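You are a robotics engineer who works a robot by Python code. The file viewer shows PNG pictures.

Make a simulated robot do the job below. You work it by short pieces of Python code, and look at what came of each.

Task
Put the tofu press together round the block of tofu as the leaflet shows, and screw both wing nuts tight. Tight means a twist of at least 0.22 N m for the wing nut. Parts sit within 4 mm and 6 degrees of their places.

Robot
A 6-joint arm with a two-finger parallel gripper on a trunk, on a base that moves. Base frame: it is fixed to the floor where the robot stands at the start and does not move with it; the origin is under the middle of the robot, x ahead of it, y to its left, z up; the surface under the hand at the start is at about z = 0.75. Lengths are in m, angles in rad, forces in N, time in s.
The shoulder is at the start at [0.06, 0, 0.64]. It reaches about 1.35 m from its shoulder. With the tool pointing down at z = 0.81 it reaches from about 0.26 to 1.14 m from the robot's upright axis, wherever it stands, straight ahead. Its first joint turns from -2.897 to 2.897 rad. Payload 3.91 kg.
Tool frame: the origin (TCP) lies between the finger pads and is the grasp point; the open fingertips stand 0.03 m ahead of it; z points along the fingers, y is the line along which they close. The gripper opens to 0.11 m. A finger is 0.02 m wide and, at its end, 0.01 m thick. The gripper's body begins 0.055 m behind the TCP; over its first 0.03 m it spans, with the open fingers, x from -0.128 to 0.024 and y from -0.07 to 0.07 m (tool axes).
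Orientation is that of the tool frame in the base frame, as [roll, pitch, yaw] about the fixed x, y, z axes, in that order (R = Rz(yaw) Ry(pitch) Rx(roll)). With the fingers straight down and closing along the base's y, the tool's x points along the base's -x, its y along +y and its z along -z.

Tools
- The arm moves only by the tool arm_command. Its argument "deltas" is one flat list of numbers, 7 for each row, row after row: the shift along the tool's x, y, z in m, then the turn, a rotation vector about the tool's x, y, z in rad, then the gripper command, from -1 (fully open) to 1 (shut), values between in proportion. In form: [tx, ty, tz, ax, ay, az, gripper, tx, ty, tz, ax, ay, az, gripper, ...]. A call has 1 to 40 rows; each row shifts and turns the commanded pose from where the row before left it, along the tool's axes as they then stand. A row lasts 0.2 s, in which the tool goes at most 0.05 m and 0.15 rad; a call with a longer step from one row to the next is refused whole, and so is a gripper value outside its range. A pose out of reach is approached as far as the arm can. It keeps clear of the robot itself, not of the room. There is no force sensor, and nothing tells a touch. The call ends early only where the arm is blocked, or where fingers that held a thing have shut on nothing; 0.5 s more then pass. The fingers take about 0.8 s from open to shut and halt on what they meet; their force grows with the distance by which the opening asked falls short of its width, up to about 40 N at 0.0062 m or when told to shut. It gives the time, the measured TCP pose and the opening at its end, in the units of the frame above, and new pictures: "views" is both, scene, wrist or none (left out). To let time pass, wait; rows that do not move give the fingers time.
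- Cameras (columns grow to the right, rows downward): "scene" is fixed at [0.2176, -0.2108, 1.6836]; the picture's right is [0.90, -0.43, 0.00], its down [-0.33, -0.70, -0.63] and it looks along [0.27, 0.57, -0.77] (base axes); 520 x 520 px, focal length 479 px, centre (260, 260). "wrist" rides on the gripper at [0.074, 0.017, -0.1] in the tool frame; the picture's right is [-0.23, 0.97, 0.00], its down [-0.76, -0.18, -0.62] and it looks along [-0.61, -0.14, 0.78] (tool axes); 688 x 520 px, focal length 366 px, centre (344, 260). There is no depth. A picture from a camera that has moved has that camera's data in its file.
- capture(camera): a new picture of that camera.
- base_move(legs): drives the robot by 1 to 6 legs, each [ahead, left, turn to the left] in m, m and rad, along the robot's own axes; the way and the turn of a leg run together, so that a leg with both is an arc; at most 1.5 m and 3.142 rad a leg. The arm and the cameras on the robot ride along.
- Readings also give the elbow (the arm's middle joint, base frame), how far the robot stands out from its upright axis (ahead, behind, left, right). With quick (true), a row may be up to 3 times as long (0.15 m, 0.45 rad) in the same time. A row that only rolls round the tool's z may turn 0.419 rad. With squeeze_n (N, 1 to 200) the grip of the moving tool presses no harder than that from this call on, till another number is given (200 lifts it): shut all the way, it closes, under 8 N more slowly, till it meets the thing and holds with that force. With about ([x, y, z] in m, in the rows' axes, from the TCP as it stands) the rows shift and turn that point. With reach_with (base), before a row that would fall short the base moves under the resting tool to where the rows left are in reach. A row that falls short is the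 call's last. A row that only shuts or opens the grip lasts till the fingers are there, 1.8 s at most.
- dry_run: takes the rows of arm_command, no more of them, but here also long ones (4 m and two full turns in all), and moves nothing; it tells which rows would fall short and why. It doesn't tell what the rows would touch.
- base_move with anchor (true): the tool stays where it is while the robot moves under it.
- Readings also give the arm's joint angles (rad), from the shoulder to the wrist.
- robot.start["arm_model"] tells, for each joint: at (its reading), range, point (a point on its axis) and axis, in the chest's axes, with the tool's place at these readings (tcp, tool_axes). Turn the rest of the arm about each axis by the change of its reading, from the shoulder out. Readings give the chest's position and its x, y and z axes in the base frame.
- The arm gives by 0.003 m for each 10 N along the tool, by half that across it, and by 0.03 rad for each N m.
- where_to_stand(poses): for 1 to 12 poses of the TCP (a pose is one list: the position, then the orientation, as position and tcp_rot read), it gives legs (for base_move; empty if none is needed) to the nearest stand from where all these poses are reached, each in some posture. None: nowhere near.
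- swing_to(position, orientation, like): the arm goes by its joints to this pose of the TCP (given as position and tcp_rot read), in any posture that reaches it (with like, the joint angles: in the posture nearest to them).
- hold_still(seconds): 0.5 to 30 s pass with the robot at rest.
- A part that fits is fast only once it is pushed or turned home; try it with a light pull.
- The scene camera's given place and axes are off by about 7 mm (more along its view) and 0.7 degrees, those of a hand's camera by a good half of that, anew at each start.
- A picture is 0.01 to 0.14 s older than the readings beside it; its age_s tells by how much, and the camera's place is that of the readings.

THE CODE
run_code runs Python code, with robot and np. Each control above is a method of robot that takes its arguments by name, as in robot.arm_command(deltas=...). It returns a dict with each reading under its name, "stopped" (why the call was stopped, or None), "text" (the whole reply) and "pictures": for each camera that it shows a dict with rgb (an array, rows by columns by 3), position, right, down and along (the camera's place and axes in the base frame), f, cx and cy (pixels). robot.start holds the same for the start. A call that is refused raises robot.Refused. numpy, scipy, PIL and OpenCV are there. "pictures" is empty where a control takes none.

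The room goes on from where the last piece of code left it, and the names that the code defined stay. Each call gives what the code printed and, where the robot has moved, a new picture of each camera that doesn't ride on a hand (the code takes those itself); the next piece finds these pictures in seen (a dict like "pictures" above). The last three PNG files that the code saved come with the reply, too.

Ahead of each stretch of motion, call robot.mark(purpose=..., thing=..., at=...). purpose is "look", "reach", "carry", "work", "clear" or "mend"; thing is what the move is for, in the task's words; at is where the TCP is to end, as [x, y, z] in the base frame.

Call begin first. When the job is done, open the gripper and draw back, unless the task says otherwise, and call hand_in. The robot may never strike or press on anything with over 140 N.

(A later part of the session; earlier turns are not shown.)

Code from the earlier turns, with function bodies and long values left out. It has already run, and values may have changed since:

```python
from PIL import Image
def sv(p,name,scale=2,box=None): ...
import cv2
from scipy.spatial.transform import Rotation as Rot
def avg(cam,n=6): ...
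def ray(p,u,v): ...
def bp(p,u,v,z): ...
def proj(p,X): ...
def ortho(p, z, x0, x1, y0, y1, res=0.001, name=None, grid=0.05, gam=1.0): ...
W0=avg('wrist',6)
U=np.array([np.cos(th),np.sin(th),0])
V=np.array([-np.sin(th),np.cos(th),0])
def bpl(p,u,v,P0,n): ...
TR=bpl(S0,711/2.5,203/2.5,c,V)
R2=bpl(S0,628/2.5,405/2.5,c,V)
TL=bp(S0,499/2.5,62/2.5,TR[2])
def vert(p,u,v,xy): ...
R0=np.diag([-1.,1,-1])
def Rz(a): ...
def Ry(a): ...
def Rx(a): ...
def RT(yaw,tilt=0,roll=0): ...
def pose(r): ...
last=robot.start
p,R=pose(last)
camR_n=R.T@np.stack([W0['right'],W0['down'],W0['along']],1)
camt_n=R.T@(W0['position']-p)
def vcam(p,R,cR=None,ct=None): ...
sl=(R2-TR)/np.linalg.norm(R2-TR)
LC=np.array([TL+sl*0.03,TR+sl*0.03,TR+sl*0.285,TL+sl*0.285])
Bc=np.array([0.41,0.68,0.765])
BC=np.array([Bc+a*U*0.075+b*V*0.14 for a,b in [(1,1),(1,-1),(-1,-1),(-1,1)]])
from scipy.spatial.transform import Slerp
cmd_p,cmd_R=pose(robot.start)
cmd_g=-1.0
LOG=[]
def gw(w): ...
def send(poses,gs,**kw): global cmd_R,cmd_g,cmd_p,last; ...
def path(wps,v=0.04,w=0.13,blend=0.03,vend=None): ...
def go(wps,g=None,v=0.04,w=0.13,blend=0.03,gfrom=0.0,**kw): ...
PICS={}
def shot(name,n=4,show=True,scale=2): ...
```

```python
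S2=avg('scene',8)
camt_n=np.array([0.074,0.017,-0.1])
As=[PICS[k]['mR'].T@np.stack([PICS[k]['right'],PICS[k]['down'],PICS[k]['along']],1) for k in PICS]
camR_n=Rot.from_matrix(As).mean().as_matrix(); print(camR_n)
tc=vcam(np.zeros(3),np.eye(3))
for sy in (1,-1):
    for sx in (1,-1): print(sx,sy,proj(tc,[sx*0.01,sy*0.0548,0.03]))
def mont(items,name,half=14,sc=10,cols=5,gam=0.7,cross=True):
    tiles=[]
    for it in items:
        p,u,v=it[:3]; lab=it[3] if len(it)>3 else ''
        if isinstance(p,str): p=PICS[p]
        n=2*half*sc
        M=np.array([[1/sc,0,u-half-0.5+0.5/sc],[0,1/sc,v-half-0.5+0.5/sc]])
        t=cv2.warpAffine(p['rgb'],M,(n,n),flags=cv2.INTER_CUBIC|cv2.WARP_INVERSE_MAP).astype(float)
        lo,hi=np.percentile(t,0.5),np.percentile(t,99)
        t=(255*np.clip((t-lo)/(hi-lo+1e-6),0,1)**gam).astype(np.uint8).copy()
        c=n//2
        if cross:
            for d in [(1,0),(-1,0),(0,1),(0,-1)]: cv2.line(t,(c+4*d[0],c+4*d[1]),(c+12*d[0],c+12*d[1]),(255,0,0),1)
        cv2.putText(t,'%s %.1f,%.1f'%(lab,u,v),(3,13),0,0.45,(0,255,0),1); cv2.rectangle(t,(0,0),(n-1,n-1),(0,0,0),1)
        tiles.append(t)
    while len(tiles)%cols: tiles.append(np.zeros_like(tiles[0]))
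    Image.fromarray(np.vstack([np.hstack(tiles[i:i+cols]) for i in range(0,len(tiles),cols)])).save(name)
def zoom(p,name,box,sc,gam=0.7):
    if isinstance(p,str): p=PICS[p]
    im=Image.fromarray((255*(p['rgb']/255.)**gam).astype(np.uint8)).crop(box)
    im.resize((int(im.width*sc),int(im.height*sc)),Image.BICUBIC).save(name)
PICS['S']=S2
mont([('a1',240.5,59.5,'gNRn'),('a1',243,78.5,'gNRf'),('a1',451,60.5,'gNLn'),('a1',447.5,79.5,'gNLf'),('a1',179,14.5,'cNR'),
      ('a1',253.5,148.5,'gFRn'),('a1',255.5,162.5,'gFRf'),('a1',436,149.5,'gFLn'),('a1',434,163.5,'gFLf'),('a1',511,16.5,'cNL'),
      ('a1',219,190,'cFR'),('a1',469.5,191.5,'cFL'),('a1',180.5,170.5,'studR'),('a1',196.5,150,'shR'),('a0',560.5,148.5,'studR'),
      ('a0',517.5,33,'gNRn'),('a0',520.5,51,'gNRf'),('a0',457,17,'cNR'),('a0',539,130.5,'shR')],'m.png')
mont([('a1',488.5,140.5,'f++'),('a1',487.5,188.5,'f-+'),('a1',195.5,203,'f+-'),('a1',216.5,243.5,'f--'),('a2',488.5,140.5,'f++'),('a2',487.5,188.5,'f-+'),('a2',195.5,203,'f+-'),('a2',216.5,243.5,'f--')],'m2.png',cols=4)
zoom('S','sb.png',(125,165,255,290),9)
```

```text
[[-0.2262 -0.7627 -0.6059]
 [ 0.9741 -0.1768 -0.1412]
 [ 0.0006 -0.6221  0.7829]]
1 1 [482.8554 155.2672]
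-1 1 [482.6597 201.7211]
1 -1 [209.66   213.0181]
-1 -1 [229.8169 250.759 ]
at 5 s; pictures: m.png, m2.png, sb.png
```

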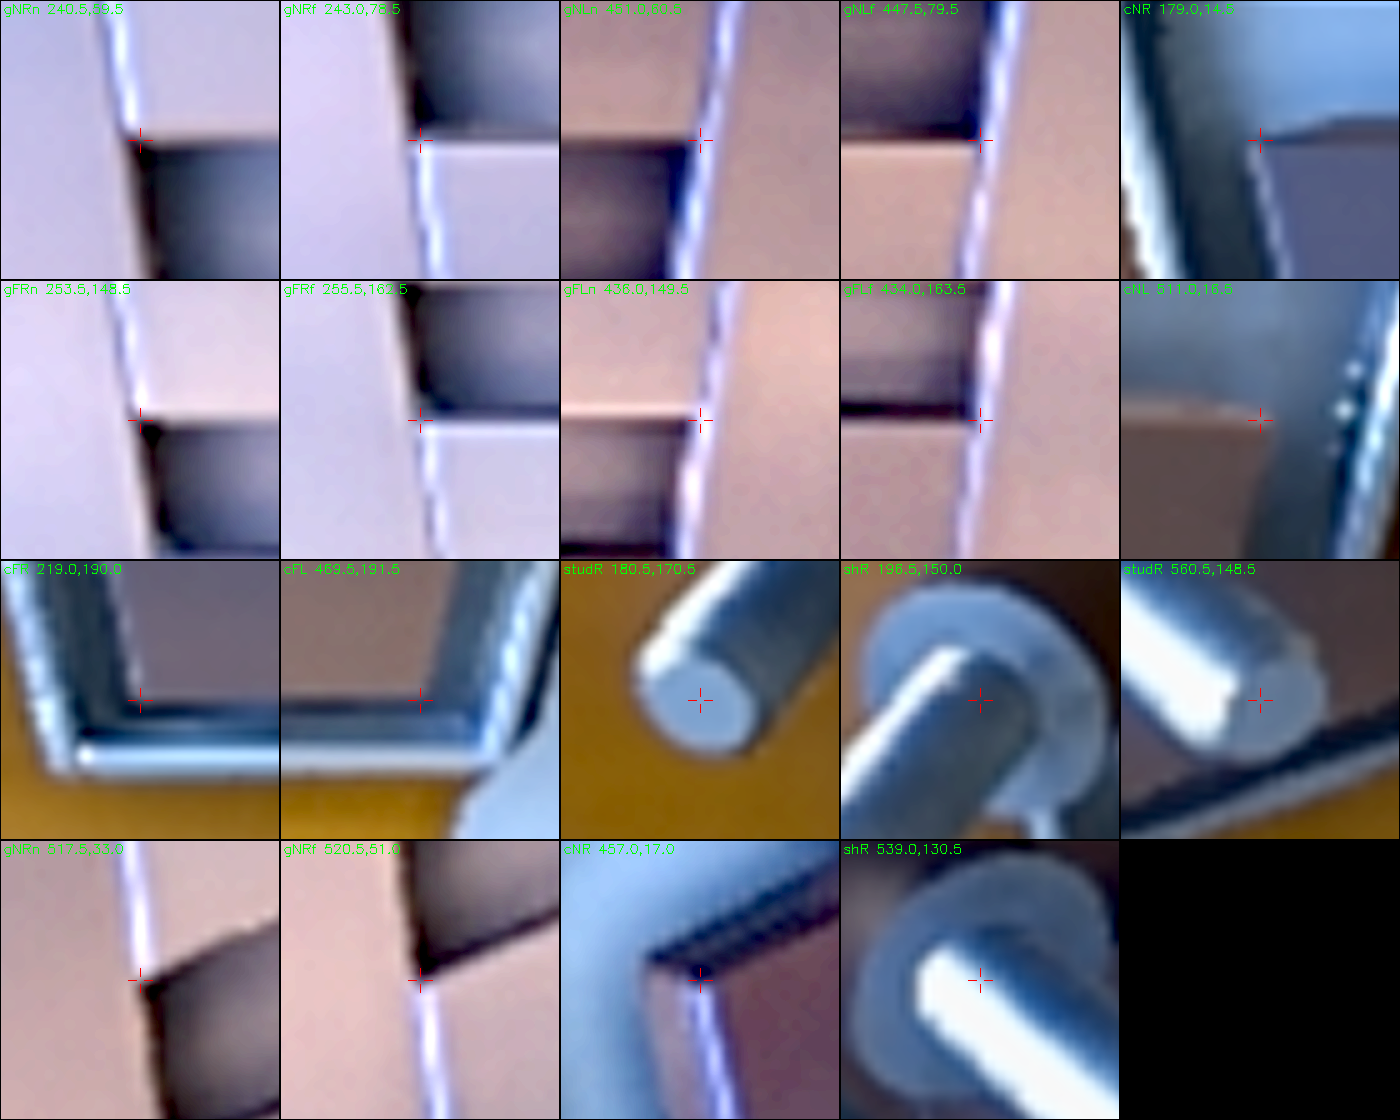

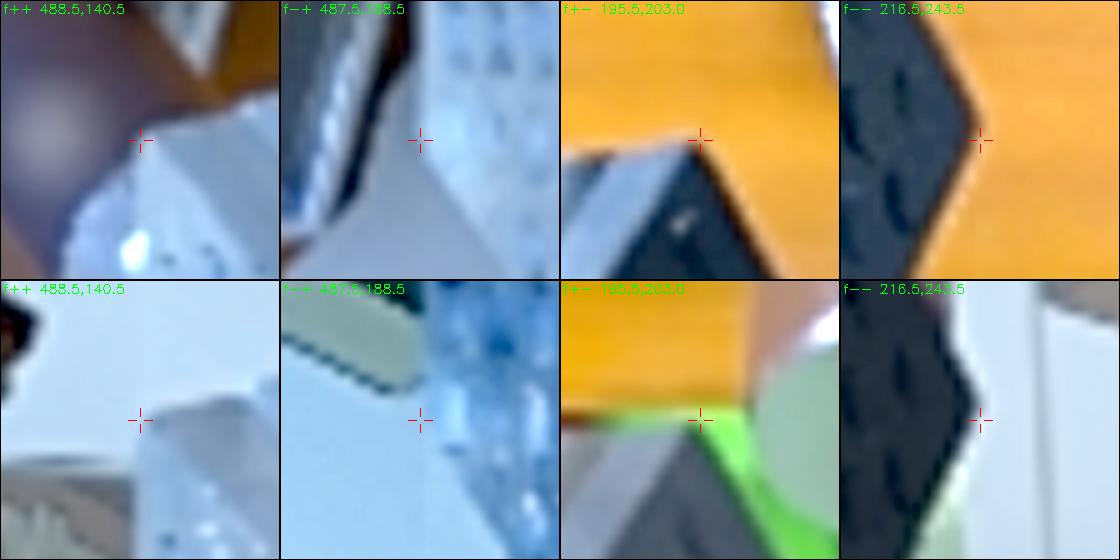

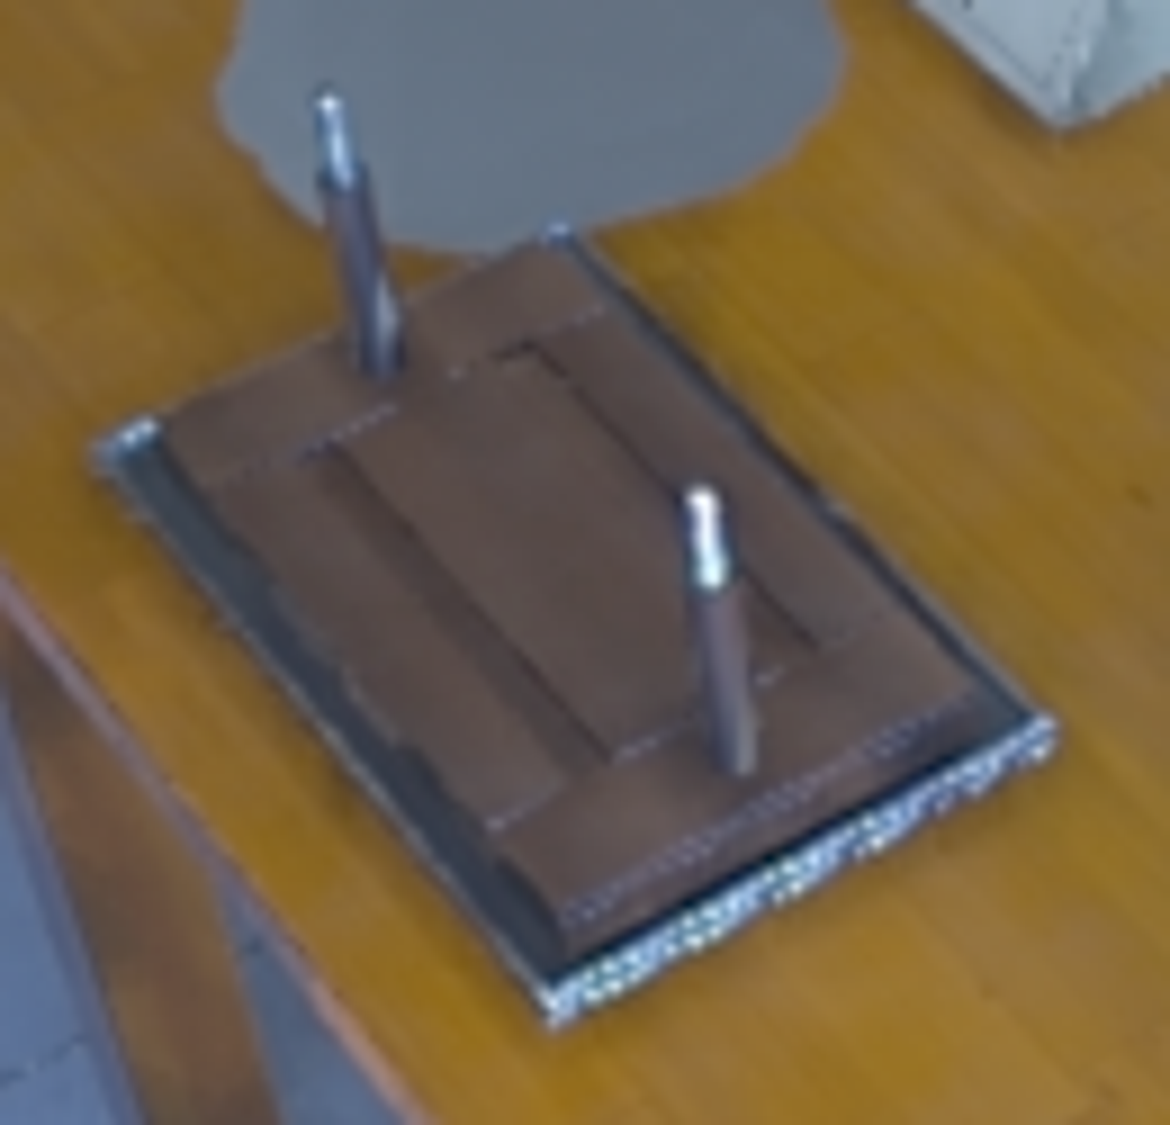

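```python
robot.mark(purpose='reach',thing='first long wall of the tofu press',at=[0.55,0.21,0.815])
go([((0.47,0.50,1.0),RT(80,8))])
shot('b1')
go([((0.54,0.185,0.95),RT(101.5,-10))])
shot('b2');
```

```text
t 7.7 pos [0.4685 0.4993 1.0011] err mm [-1.5 -0.7  1.1] rot mrad [ 3.   3.1 -0.2] w 0.1096 stop None q [-0.862, 0.037, 0.0, 1.663, 0.077, 1.318, -0.55]
b1 cam in tool(meas) [ 0.0734  0.017  -0.0986] (cmd) [ 0.0744  0.0181 -0.0997]
t 10.9 pos [0.5391 0.184  0.95  ] err mm [-0.9 -1.   0. ] rot mrad [ 6.3  1.9 -3. ] w 0.1096 stop None q [-0.433, -0.122, 0.0, 1.925, -0.166, 1.379, -1.302]
b2 cam in tool(meas) [ 0.0728  0.0165 -0.0993] (cmd) [ 0.0742  0.0177 -0.0987]
at 11 s; pictures: scene, b1.png, b2.png
```

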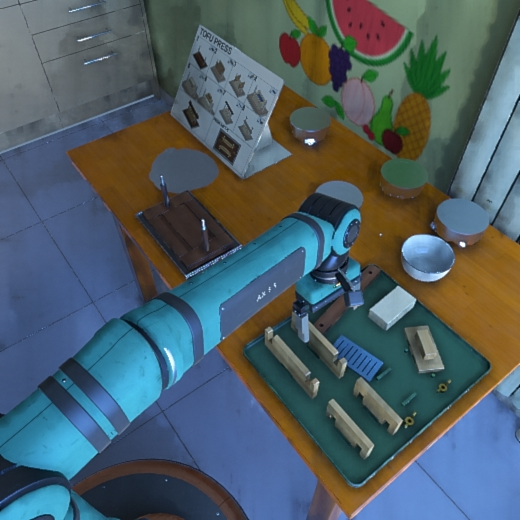

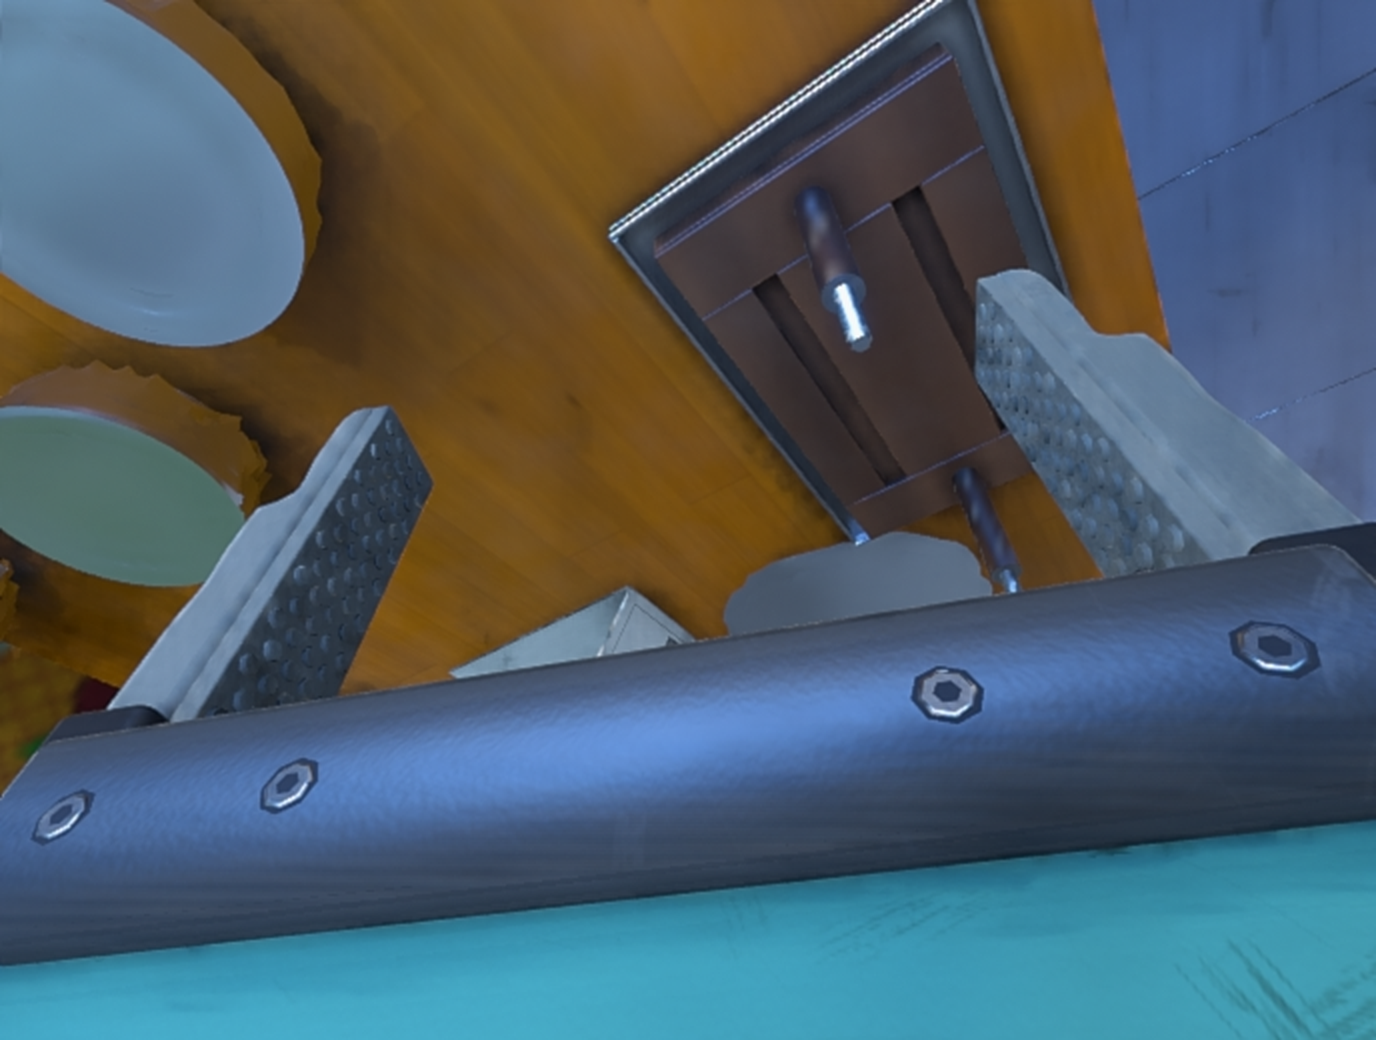

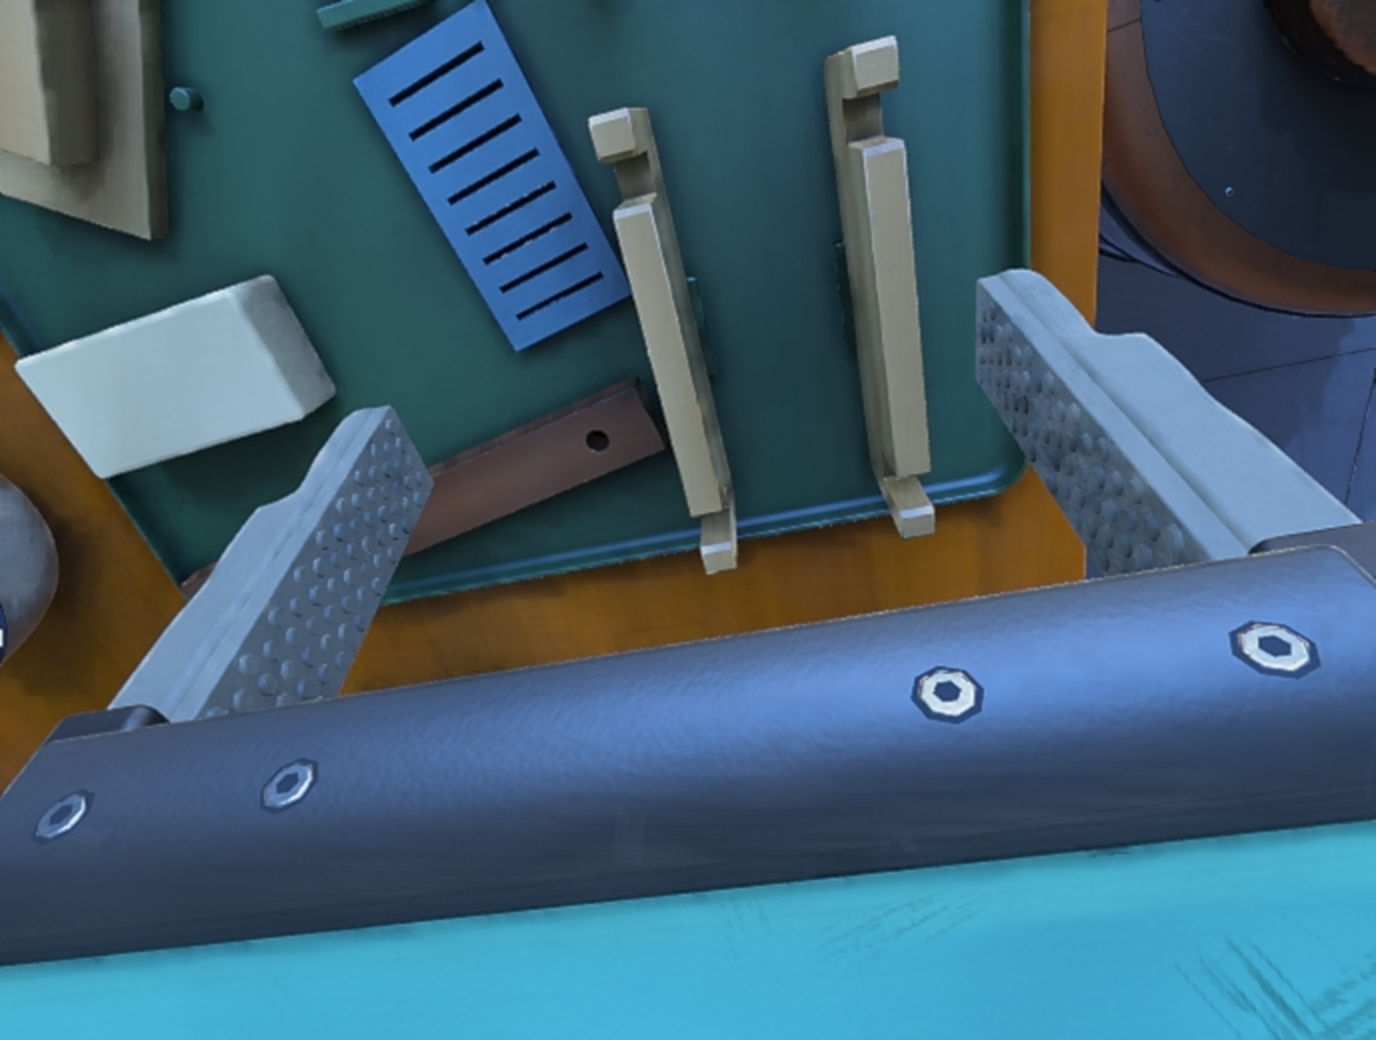

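```python
mont([('b1',459.5,92.5,'gNRn'),('b1',445.5,101.5,'gNRf'),('b1',388.5,136.5,'gFRn'),('b1',376,144.5,'gFRf'),('b1',475.5,28,'cNR'),
      ('b1',453.5,239,'gFLn'),('b1',444,243.5,'gFLf'),('b1',328.5,128,'cFR'),('b1',430.5,171.5,'studR'),('b1',421.5,146.5,'shR'),
      ('b1',286.5,200,'knot'),('a1',287,254,'knot'),('b1',313.5,293,'leafc'),('a1',409,302,'leafc'),('a2',202.5,27,'leafc'),
      ('b1',493,73,'eNR'),('a1',233,15,'eNR'),('b1',351,160,'eFR'),('a1',259.5,190.3,'eFR'),('b1',423.5,253.5,'eFL'),('a1',429.5,191.5,'eFL'),('b1',224.5,337.5,'stand'),('S',291.5,154,'stand'),('S',243,179.5,'leafc')],'m.png')
zoom('b2','z1.png',(270,5,490,150),6,0.9)
zoom('b2','z2.png',(270,160,490,305),6,0.9)
```

```text
at 11 s; pictures: m.png, z1.png, z2.png
```

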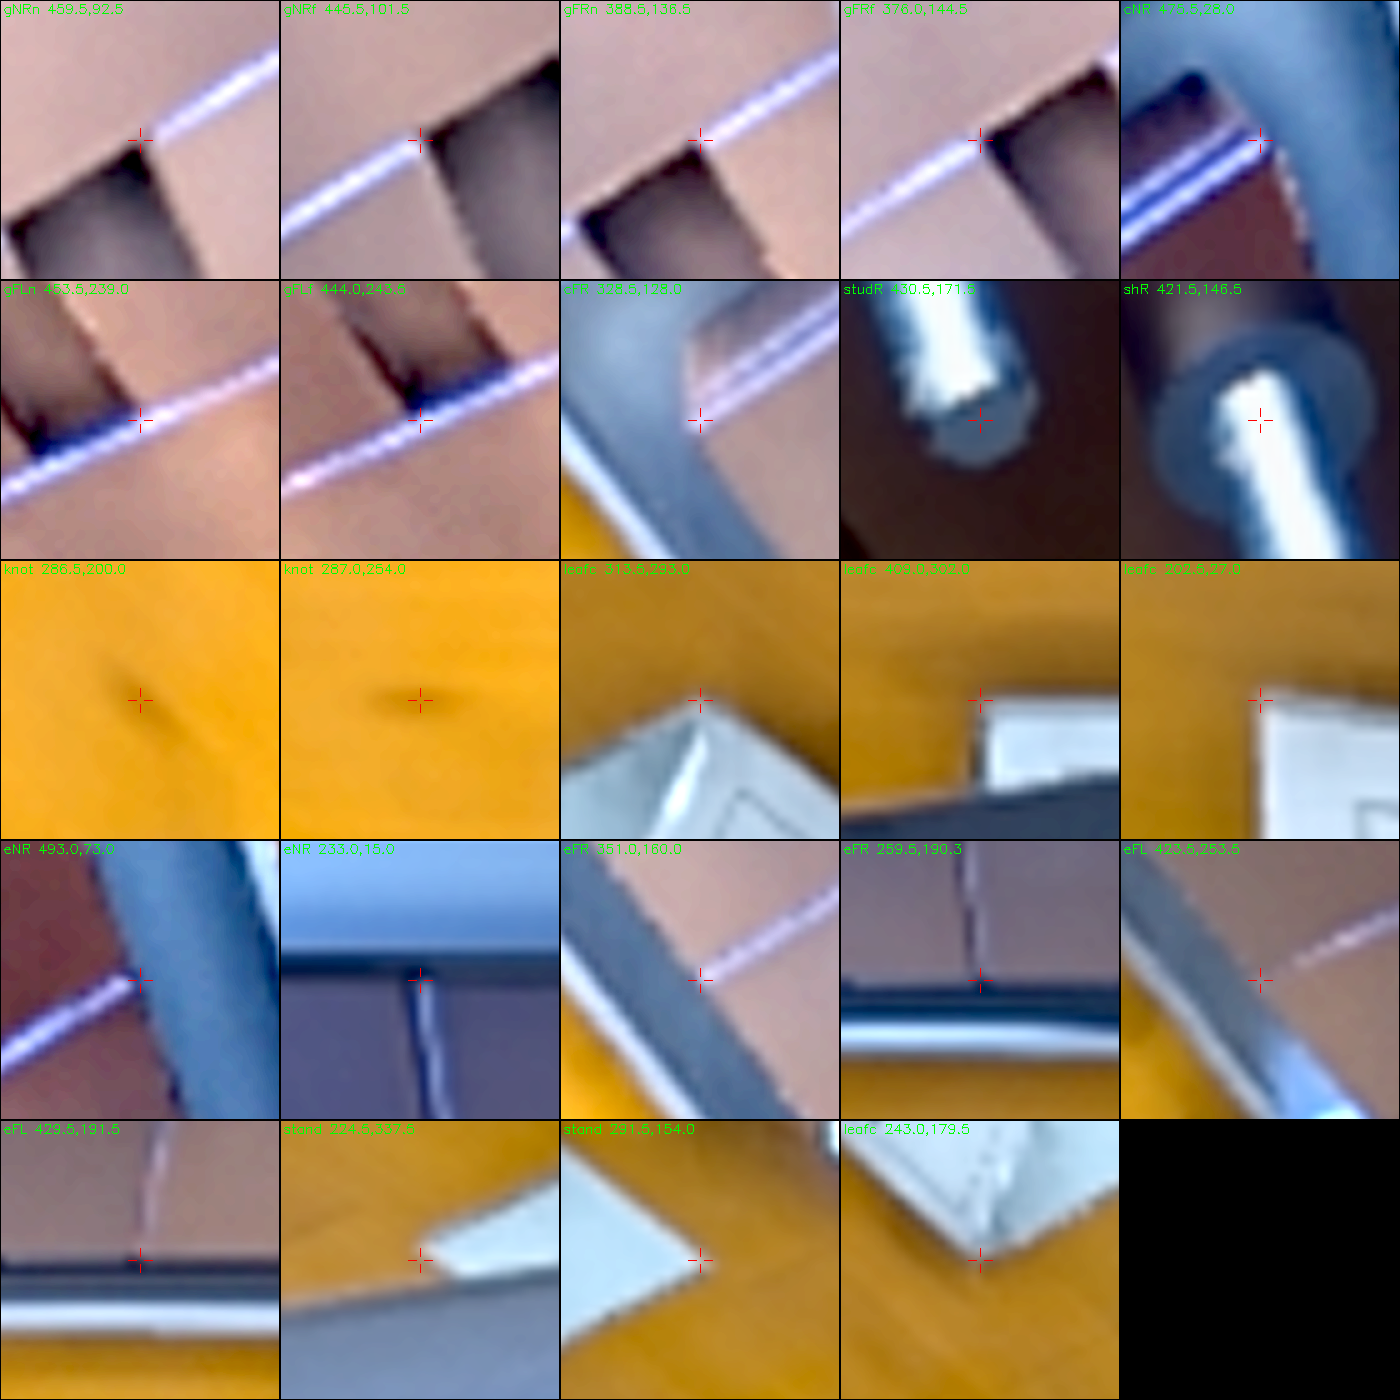

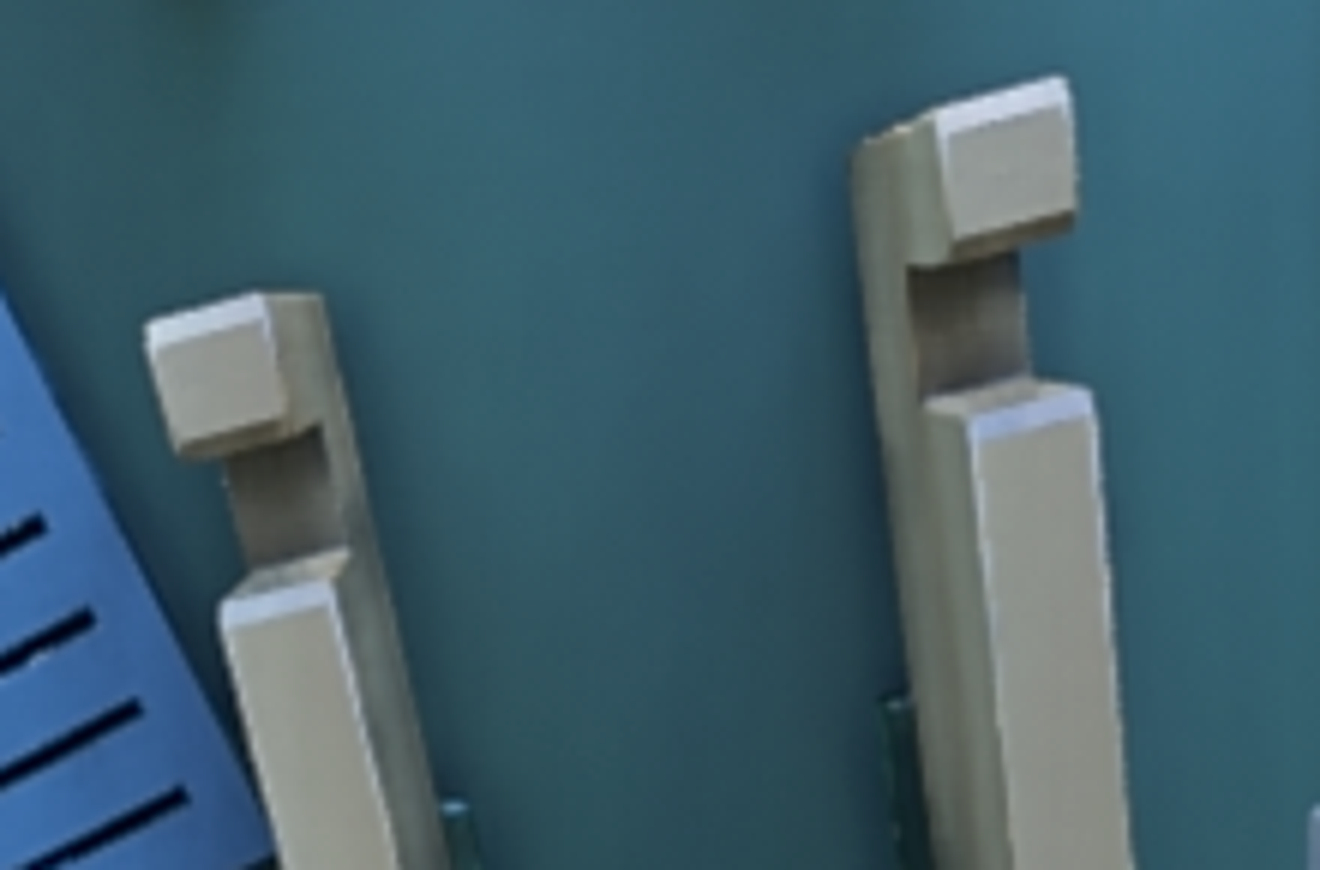

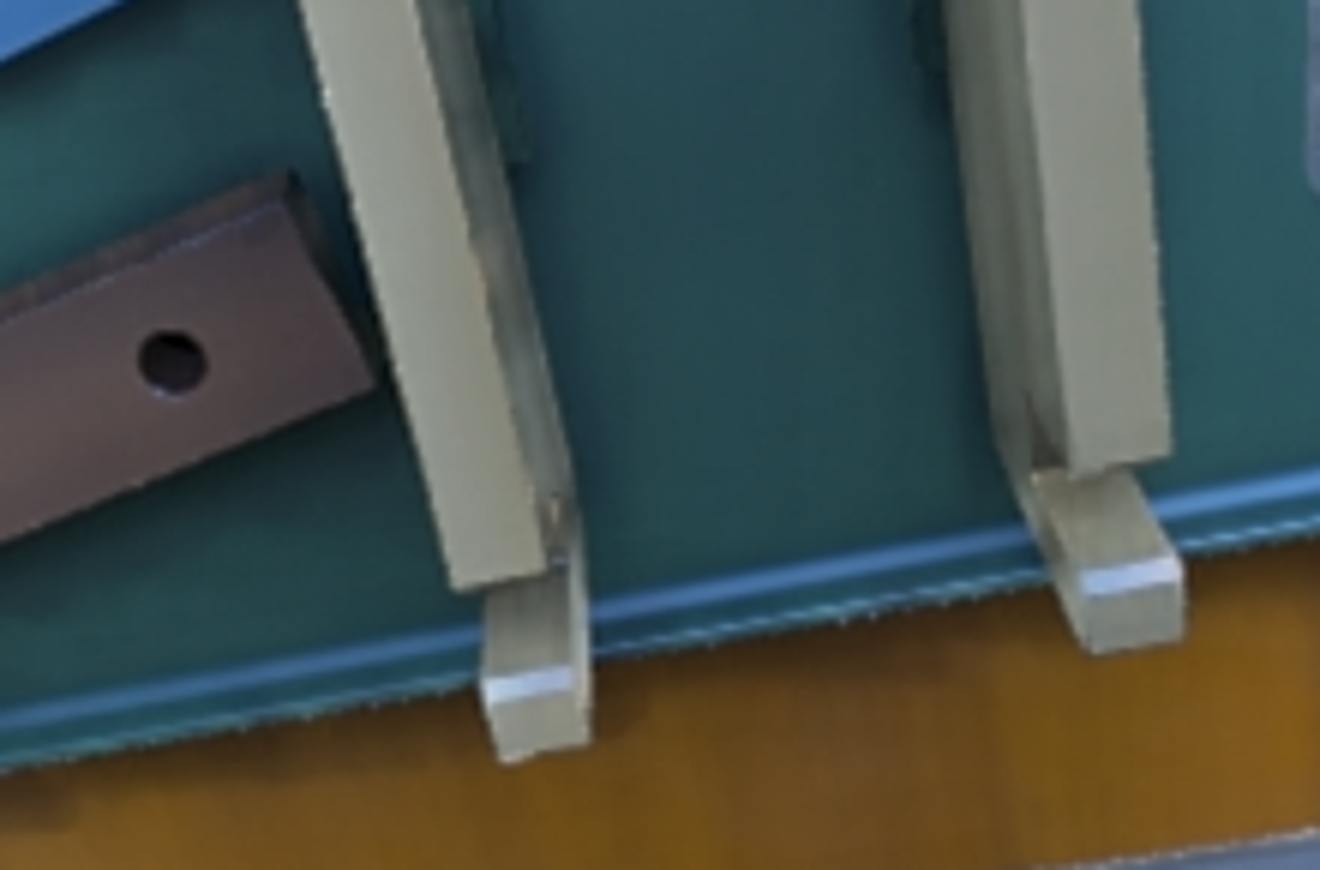

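```python
zoom('S','z1.png',(255,295,395,410),10,0.9)
zoom('S','z2.png',(345,255,475,385),10,0.9)
zoom('S','z3.png',(315,360,465,470),9,0.9)
```

```text
at 11 s; pictures: z1.png, z2.png, z3.png
```

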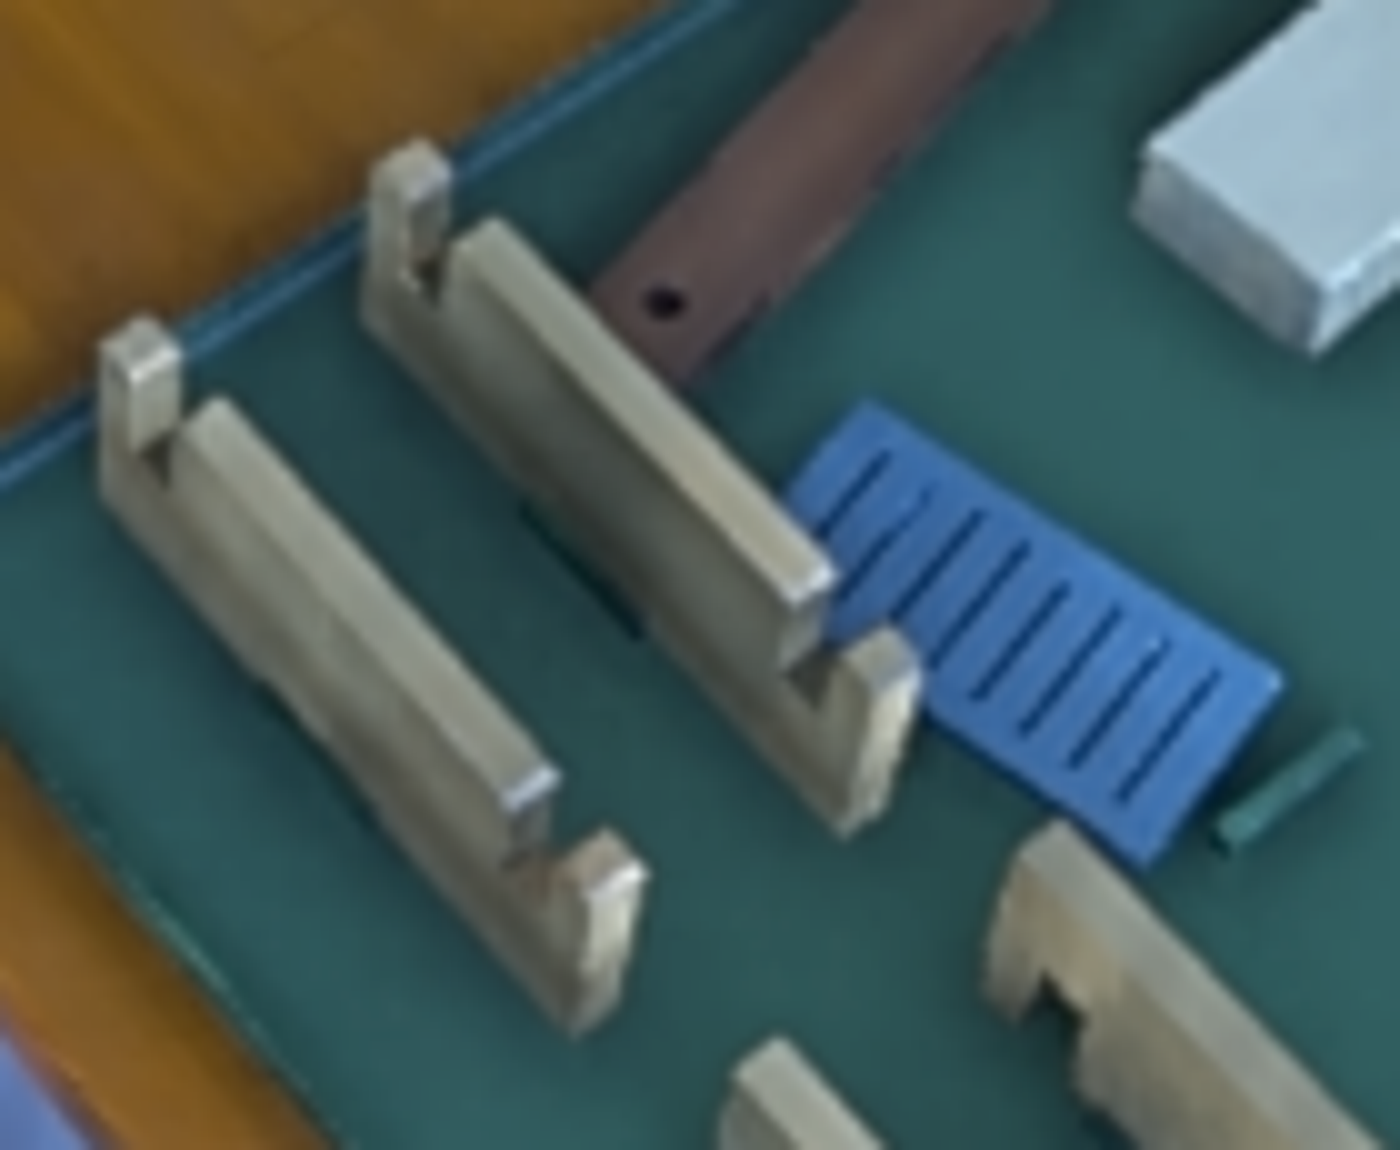

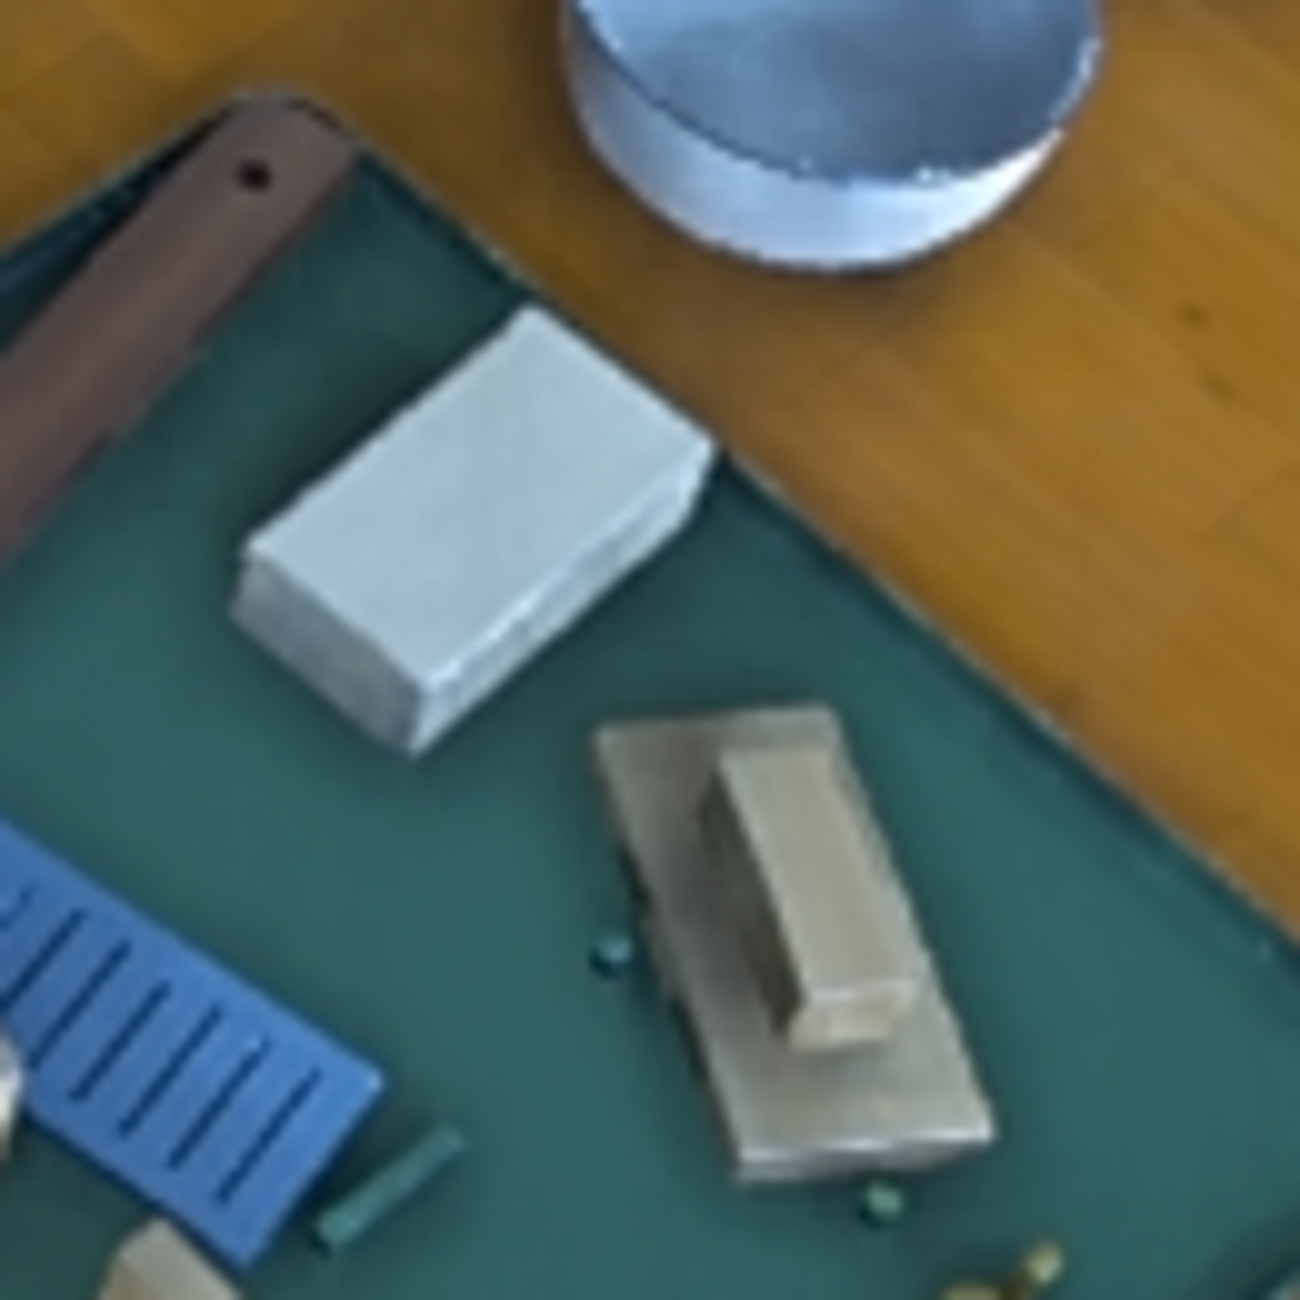

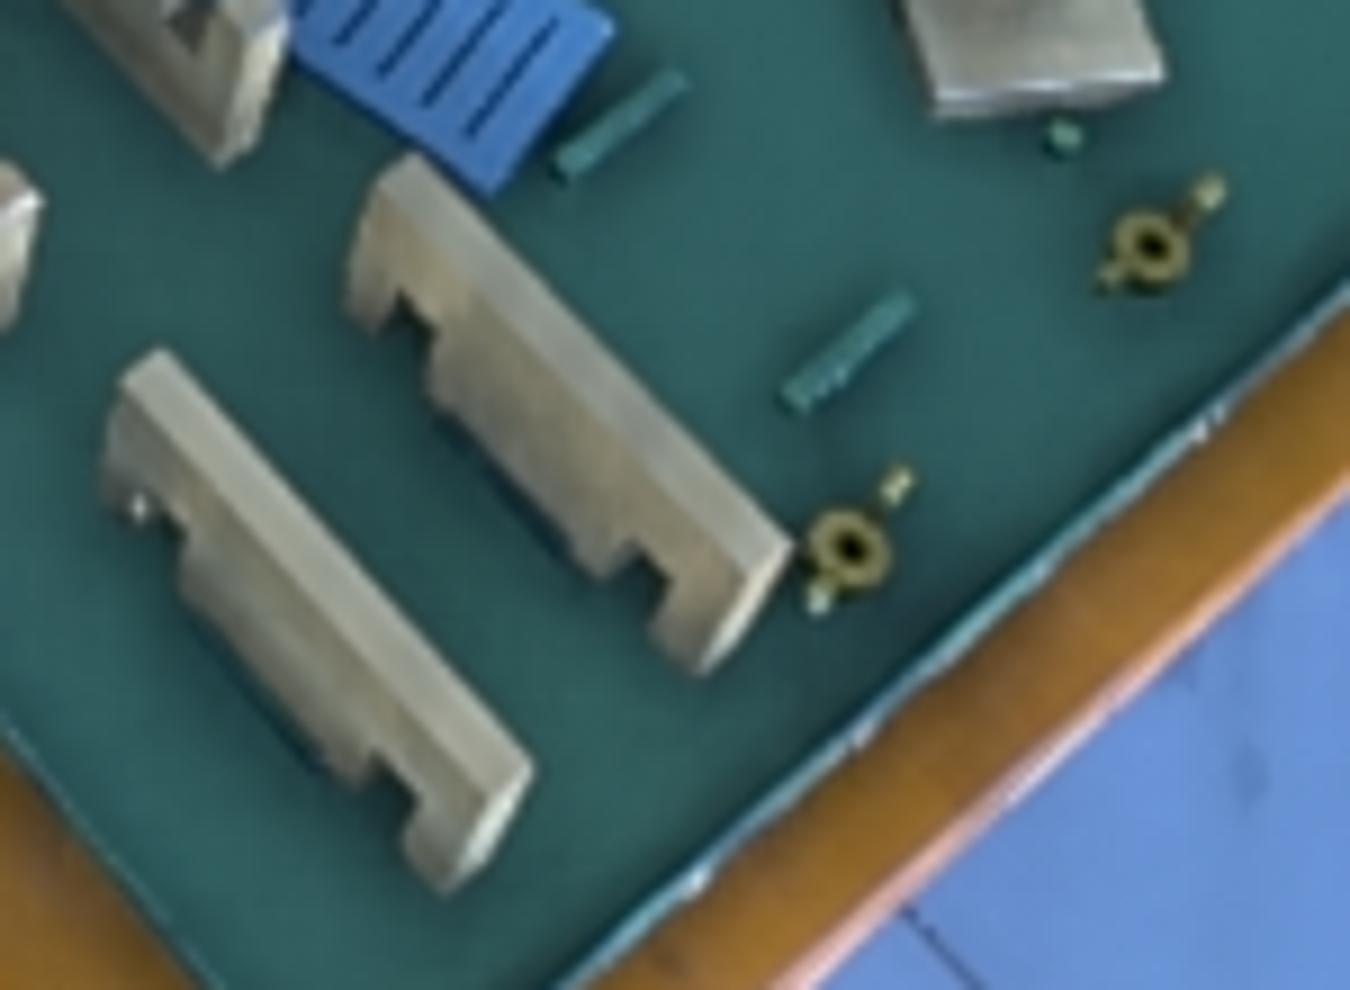

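```python
from scipy.optimize import least_squares
def rv(R): return Rot.from_matrix(R).as_rotvec()
def RV(v): return Rot.from_rotvec(v).as_matrix()
K0=np.array([0.06,0,0.64, 0.045,0.592, -0.045,0.55, 0.205])
def fk(q,K=None):
    K=KK if K is None else K
    A=Rz(-q[0])@Ry(q[1]); e=K[:3]+A@np.array([K[3],0,K[4]])
    B=A@Ry(q[3]); w=e+B@np.array([K[5],0,K[6]])
    C=B@Rz(q[4])@Ry(q[5])@Rz(q[6])
    return w+C[:,2]*K[7],C
def campose_tcp(p):
    R=np.stack([p['right'],p['down'],p['along']],1)@camR_n.T
    R=Rot.from_matrix(R).as_matrix()
    return p['position']-R@camt_n,R
def fitK():
    global KK
    D=[(l['q'],l['mp']) for l in LOG]+[(PICS['a0']['q'],PICS['a0']['mp'])]
    def f(K):
        r=[(fk(q,K)[0]-m)/0.0008 for q,m in D]
        for p in PICS.values():
            if 'q' in p:
                t,R=fk(p['q'],K); r.append((t+R@camt_n-p['position'])/0.0008)
        return np.r_[np.concatenate(r),(K-K0)/np.array([.0003,.0003,.0003,.01,.01,.01,.01,.01])]
    s=least_squares(f,K0); KK=s.x; print('K',KK,'rms',np.sqrt(np.mean(s.fun**2))*0.8)
fitK()
for k,p in PICS.items():
    if 'q' not in p: continue
    t,R=fk(p['q']); c,C=campose_tcp(p)
    print(k,'cmd',((p['cp']-t)*1e3).round(1),(rv(p['cR']@R.T)*1e3).round(1),'meas',((p['mp']-t)*1e3).round(1),(rv(p['mR']@R.T)*1e3).round(1),'cam',((c-t)*1e3).round(1),(rv(C@R.T)*1e3).round(1))
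print(last['text'])
```

```text
K [ 0.0605 -0.0002  0.64    0.0515  0.5954 -0.0416  0.5462  0.2055] rms 0.7139665807622713
a0 cmd [-0.6 -0.6  0.1] [-4.7  0.5  0.6] meas [-0.6 -0.6  0.1] [-4.7  0.5  0.6] cam [ 1.5  0.1 -0.8] [-3.5  2.   0.1]
a1 cmd [0.2 1.2 0.2] [-0.6  2.5  5.1] meas [1.1 0.2 0.5] [-2.   1.8  0.4] cam [0.3 0.1 1.3] [-3.3  1.5  0.1]
a2 cmd [ 1.5  0.5 -2.5] [-3.1  1.3 -1. ] meas [ 0.8 -1.  -1.5] [-5.6  3.5 -0.9] cam [ 1.3 -0.4 -0.7] [-4.7  1.9 -0.3]
b1 cmd [ 0.7 -0.1 -0.7] [-5.3 -0.1 -1.2] meas [-0.8 -0.8  0.4] [-2.4  3.  -1.3] cam [-0.8  0.1 -0.8] [-1.   4.6 -0.9]
b2 cmd [0.7 0.5 0.6] [-7.4 -0.2  1.4] meas [-0.2 -0.5  0.6] [-1.1  1.7 -1.6] cam [ 0.   1.1 -0.1] [ 2.1  2.2 -1.4]
clock: 10.9
position: [0.5391, 0.184, 0.95]
tcp_rot: [3.141, -0.168, -1.373]
gripper_width: 0.1096
joint angles: [-0.433, -0.122, 0.0, 1.925, -0.166, 1.379, -1.302]
elbow: [0.0378, -0.012, 1.2334]
joints allow a turn about the tool's z of: [4.189, -1.571]
robot x, y, heading: [0.0007, -0.0034, 0.001]
stands out: [0.61, 0.305, 0.33, 0.305]
chest position: [0.0612, 0.0006, 0.6396]
chest axes: [[1.0, 0.0, -0.0023], [0.0, 1.0, -0.0006], [0.0023, 0.0006, 1.0]]
at 11 s; pictures: none, as the robot has not moved
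```

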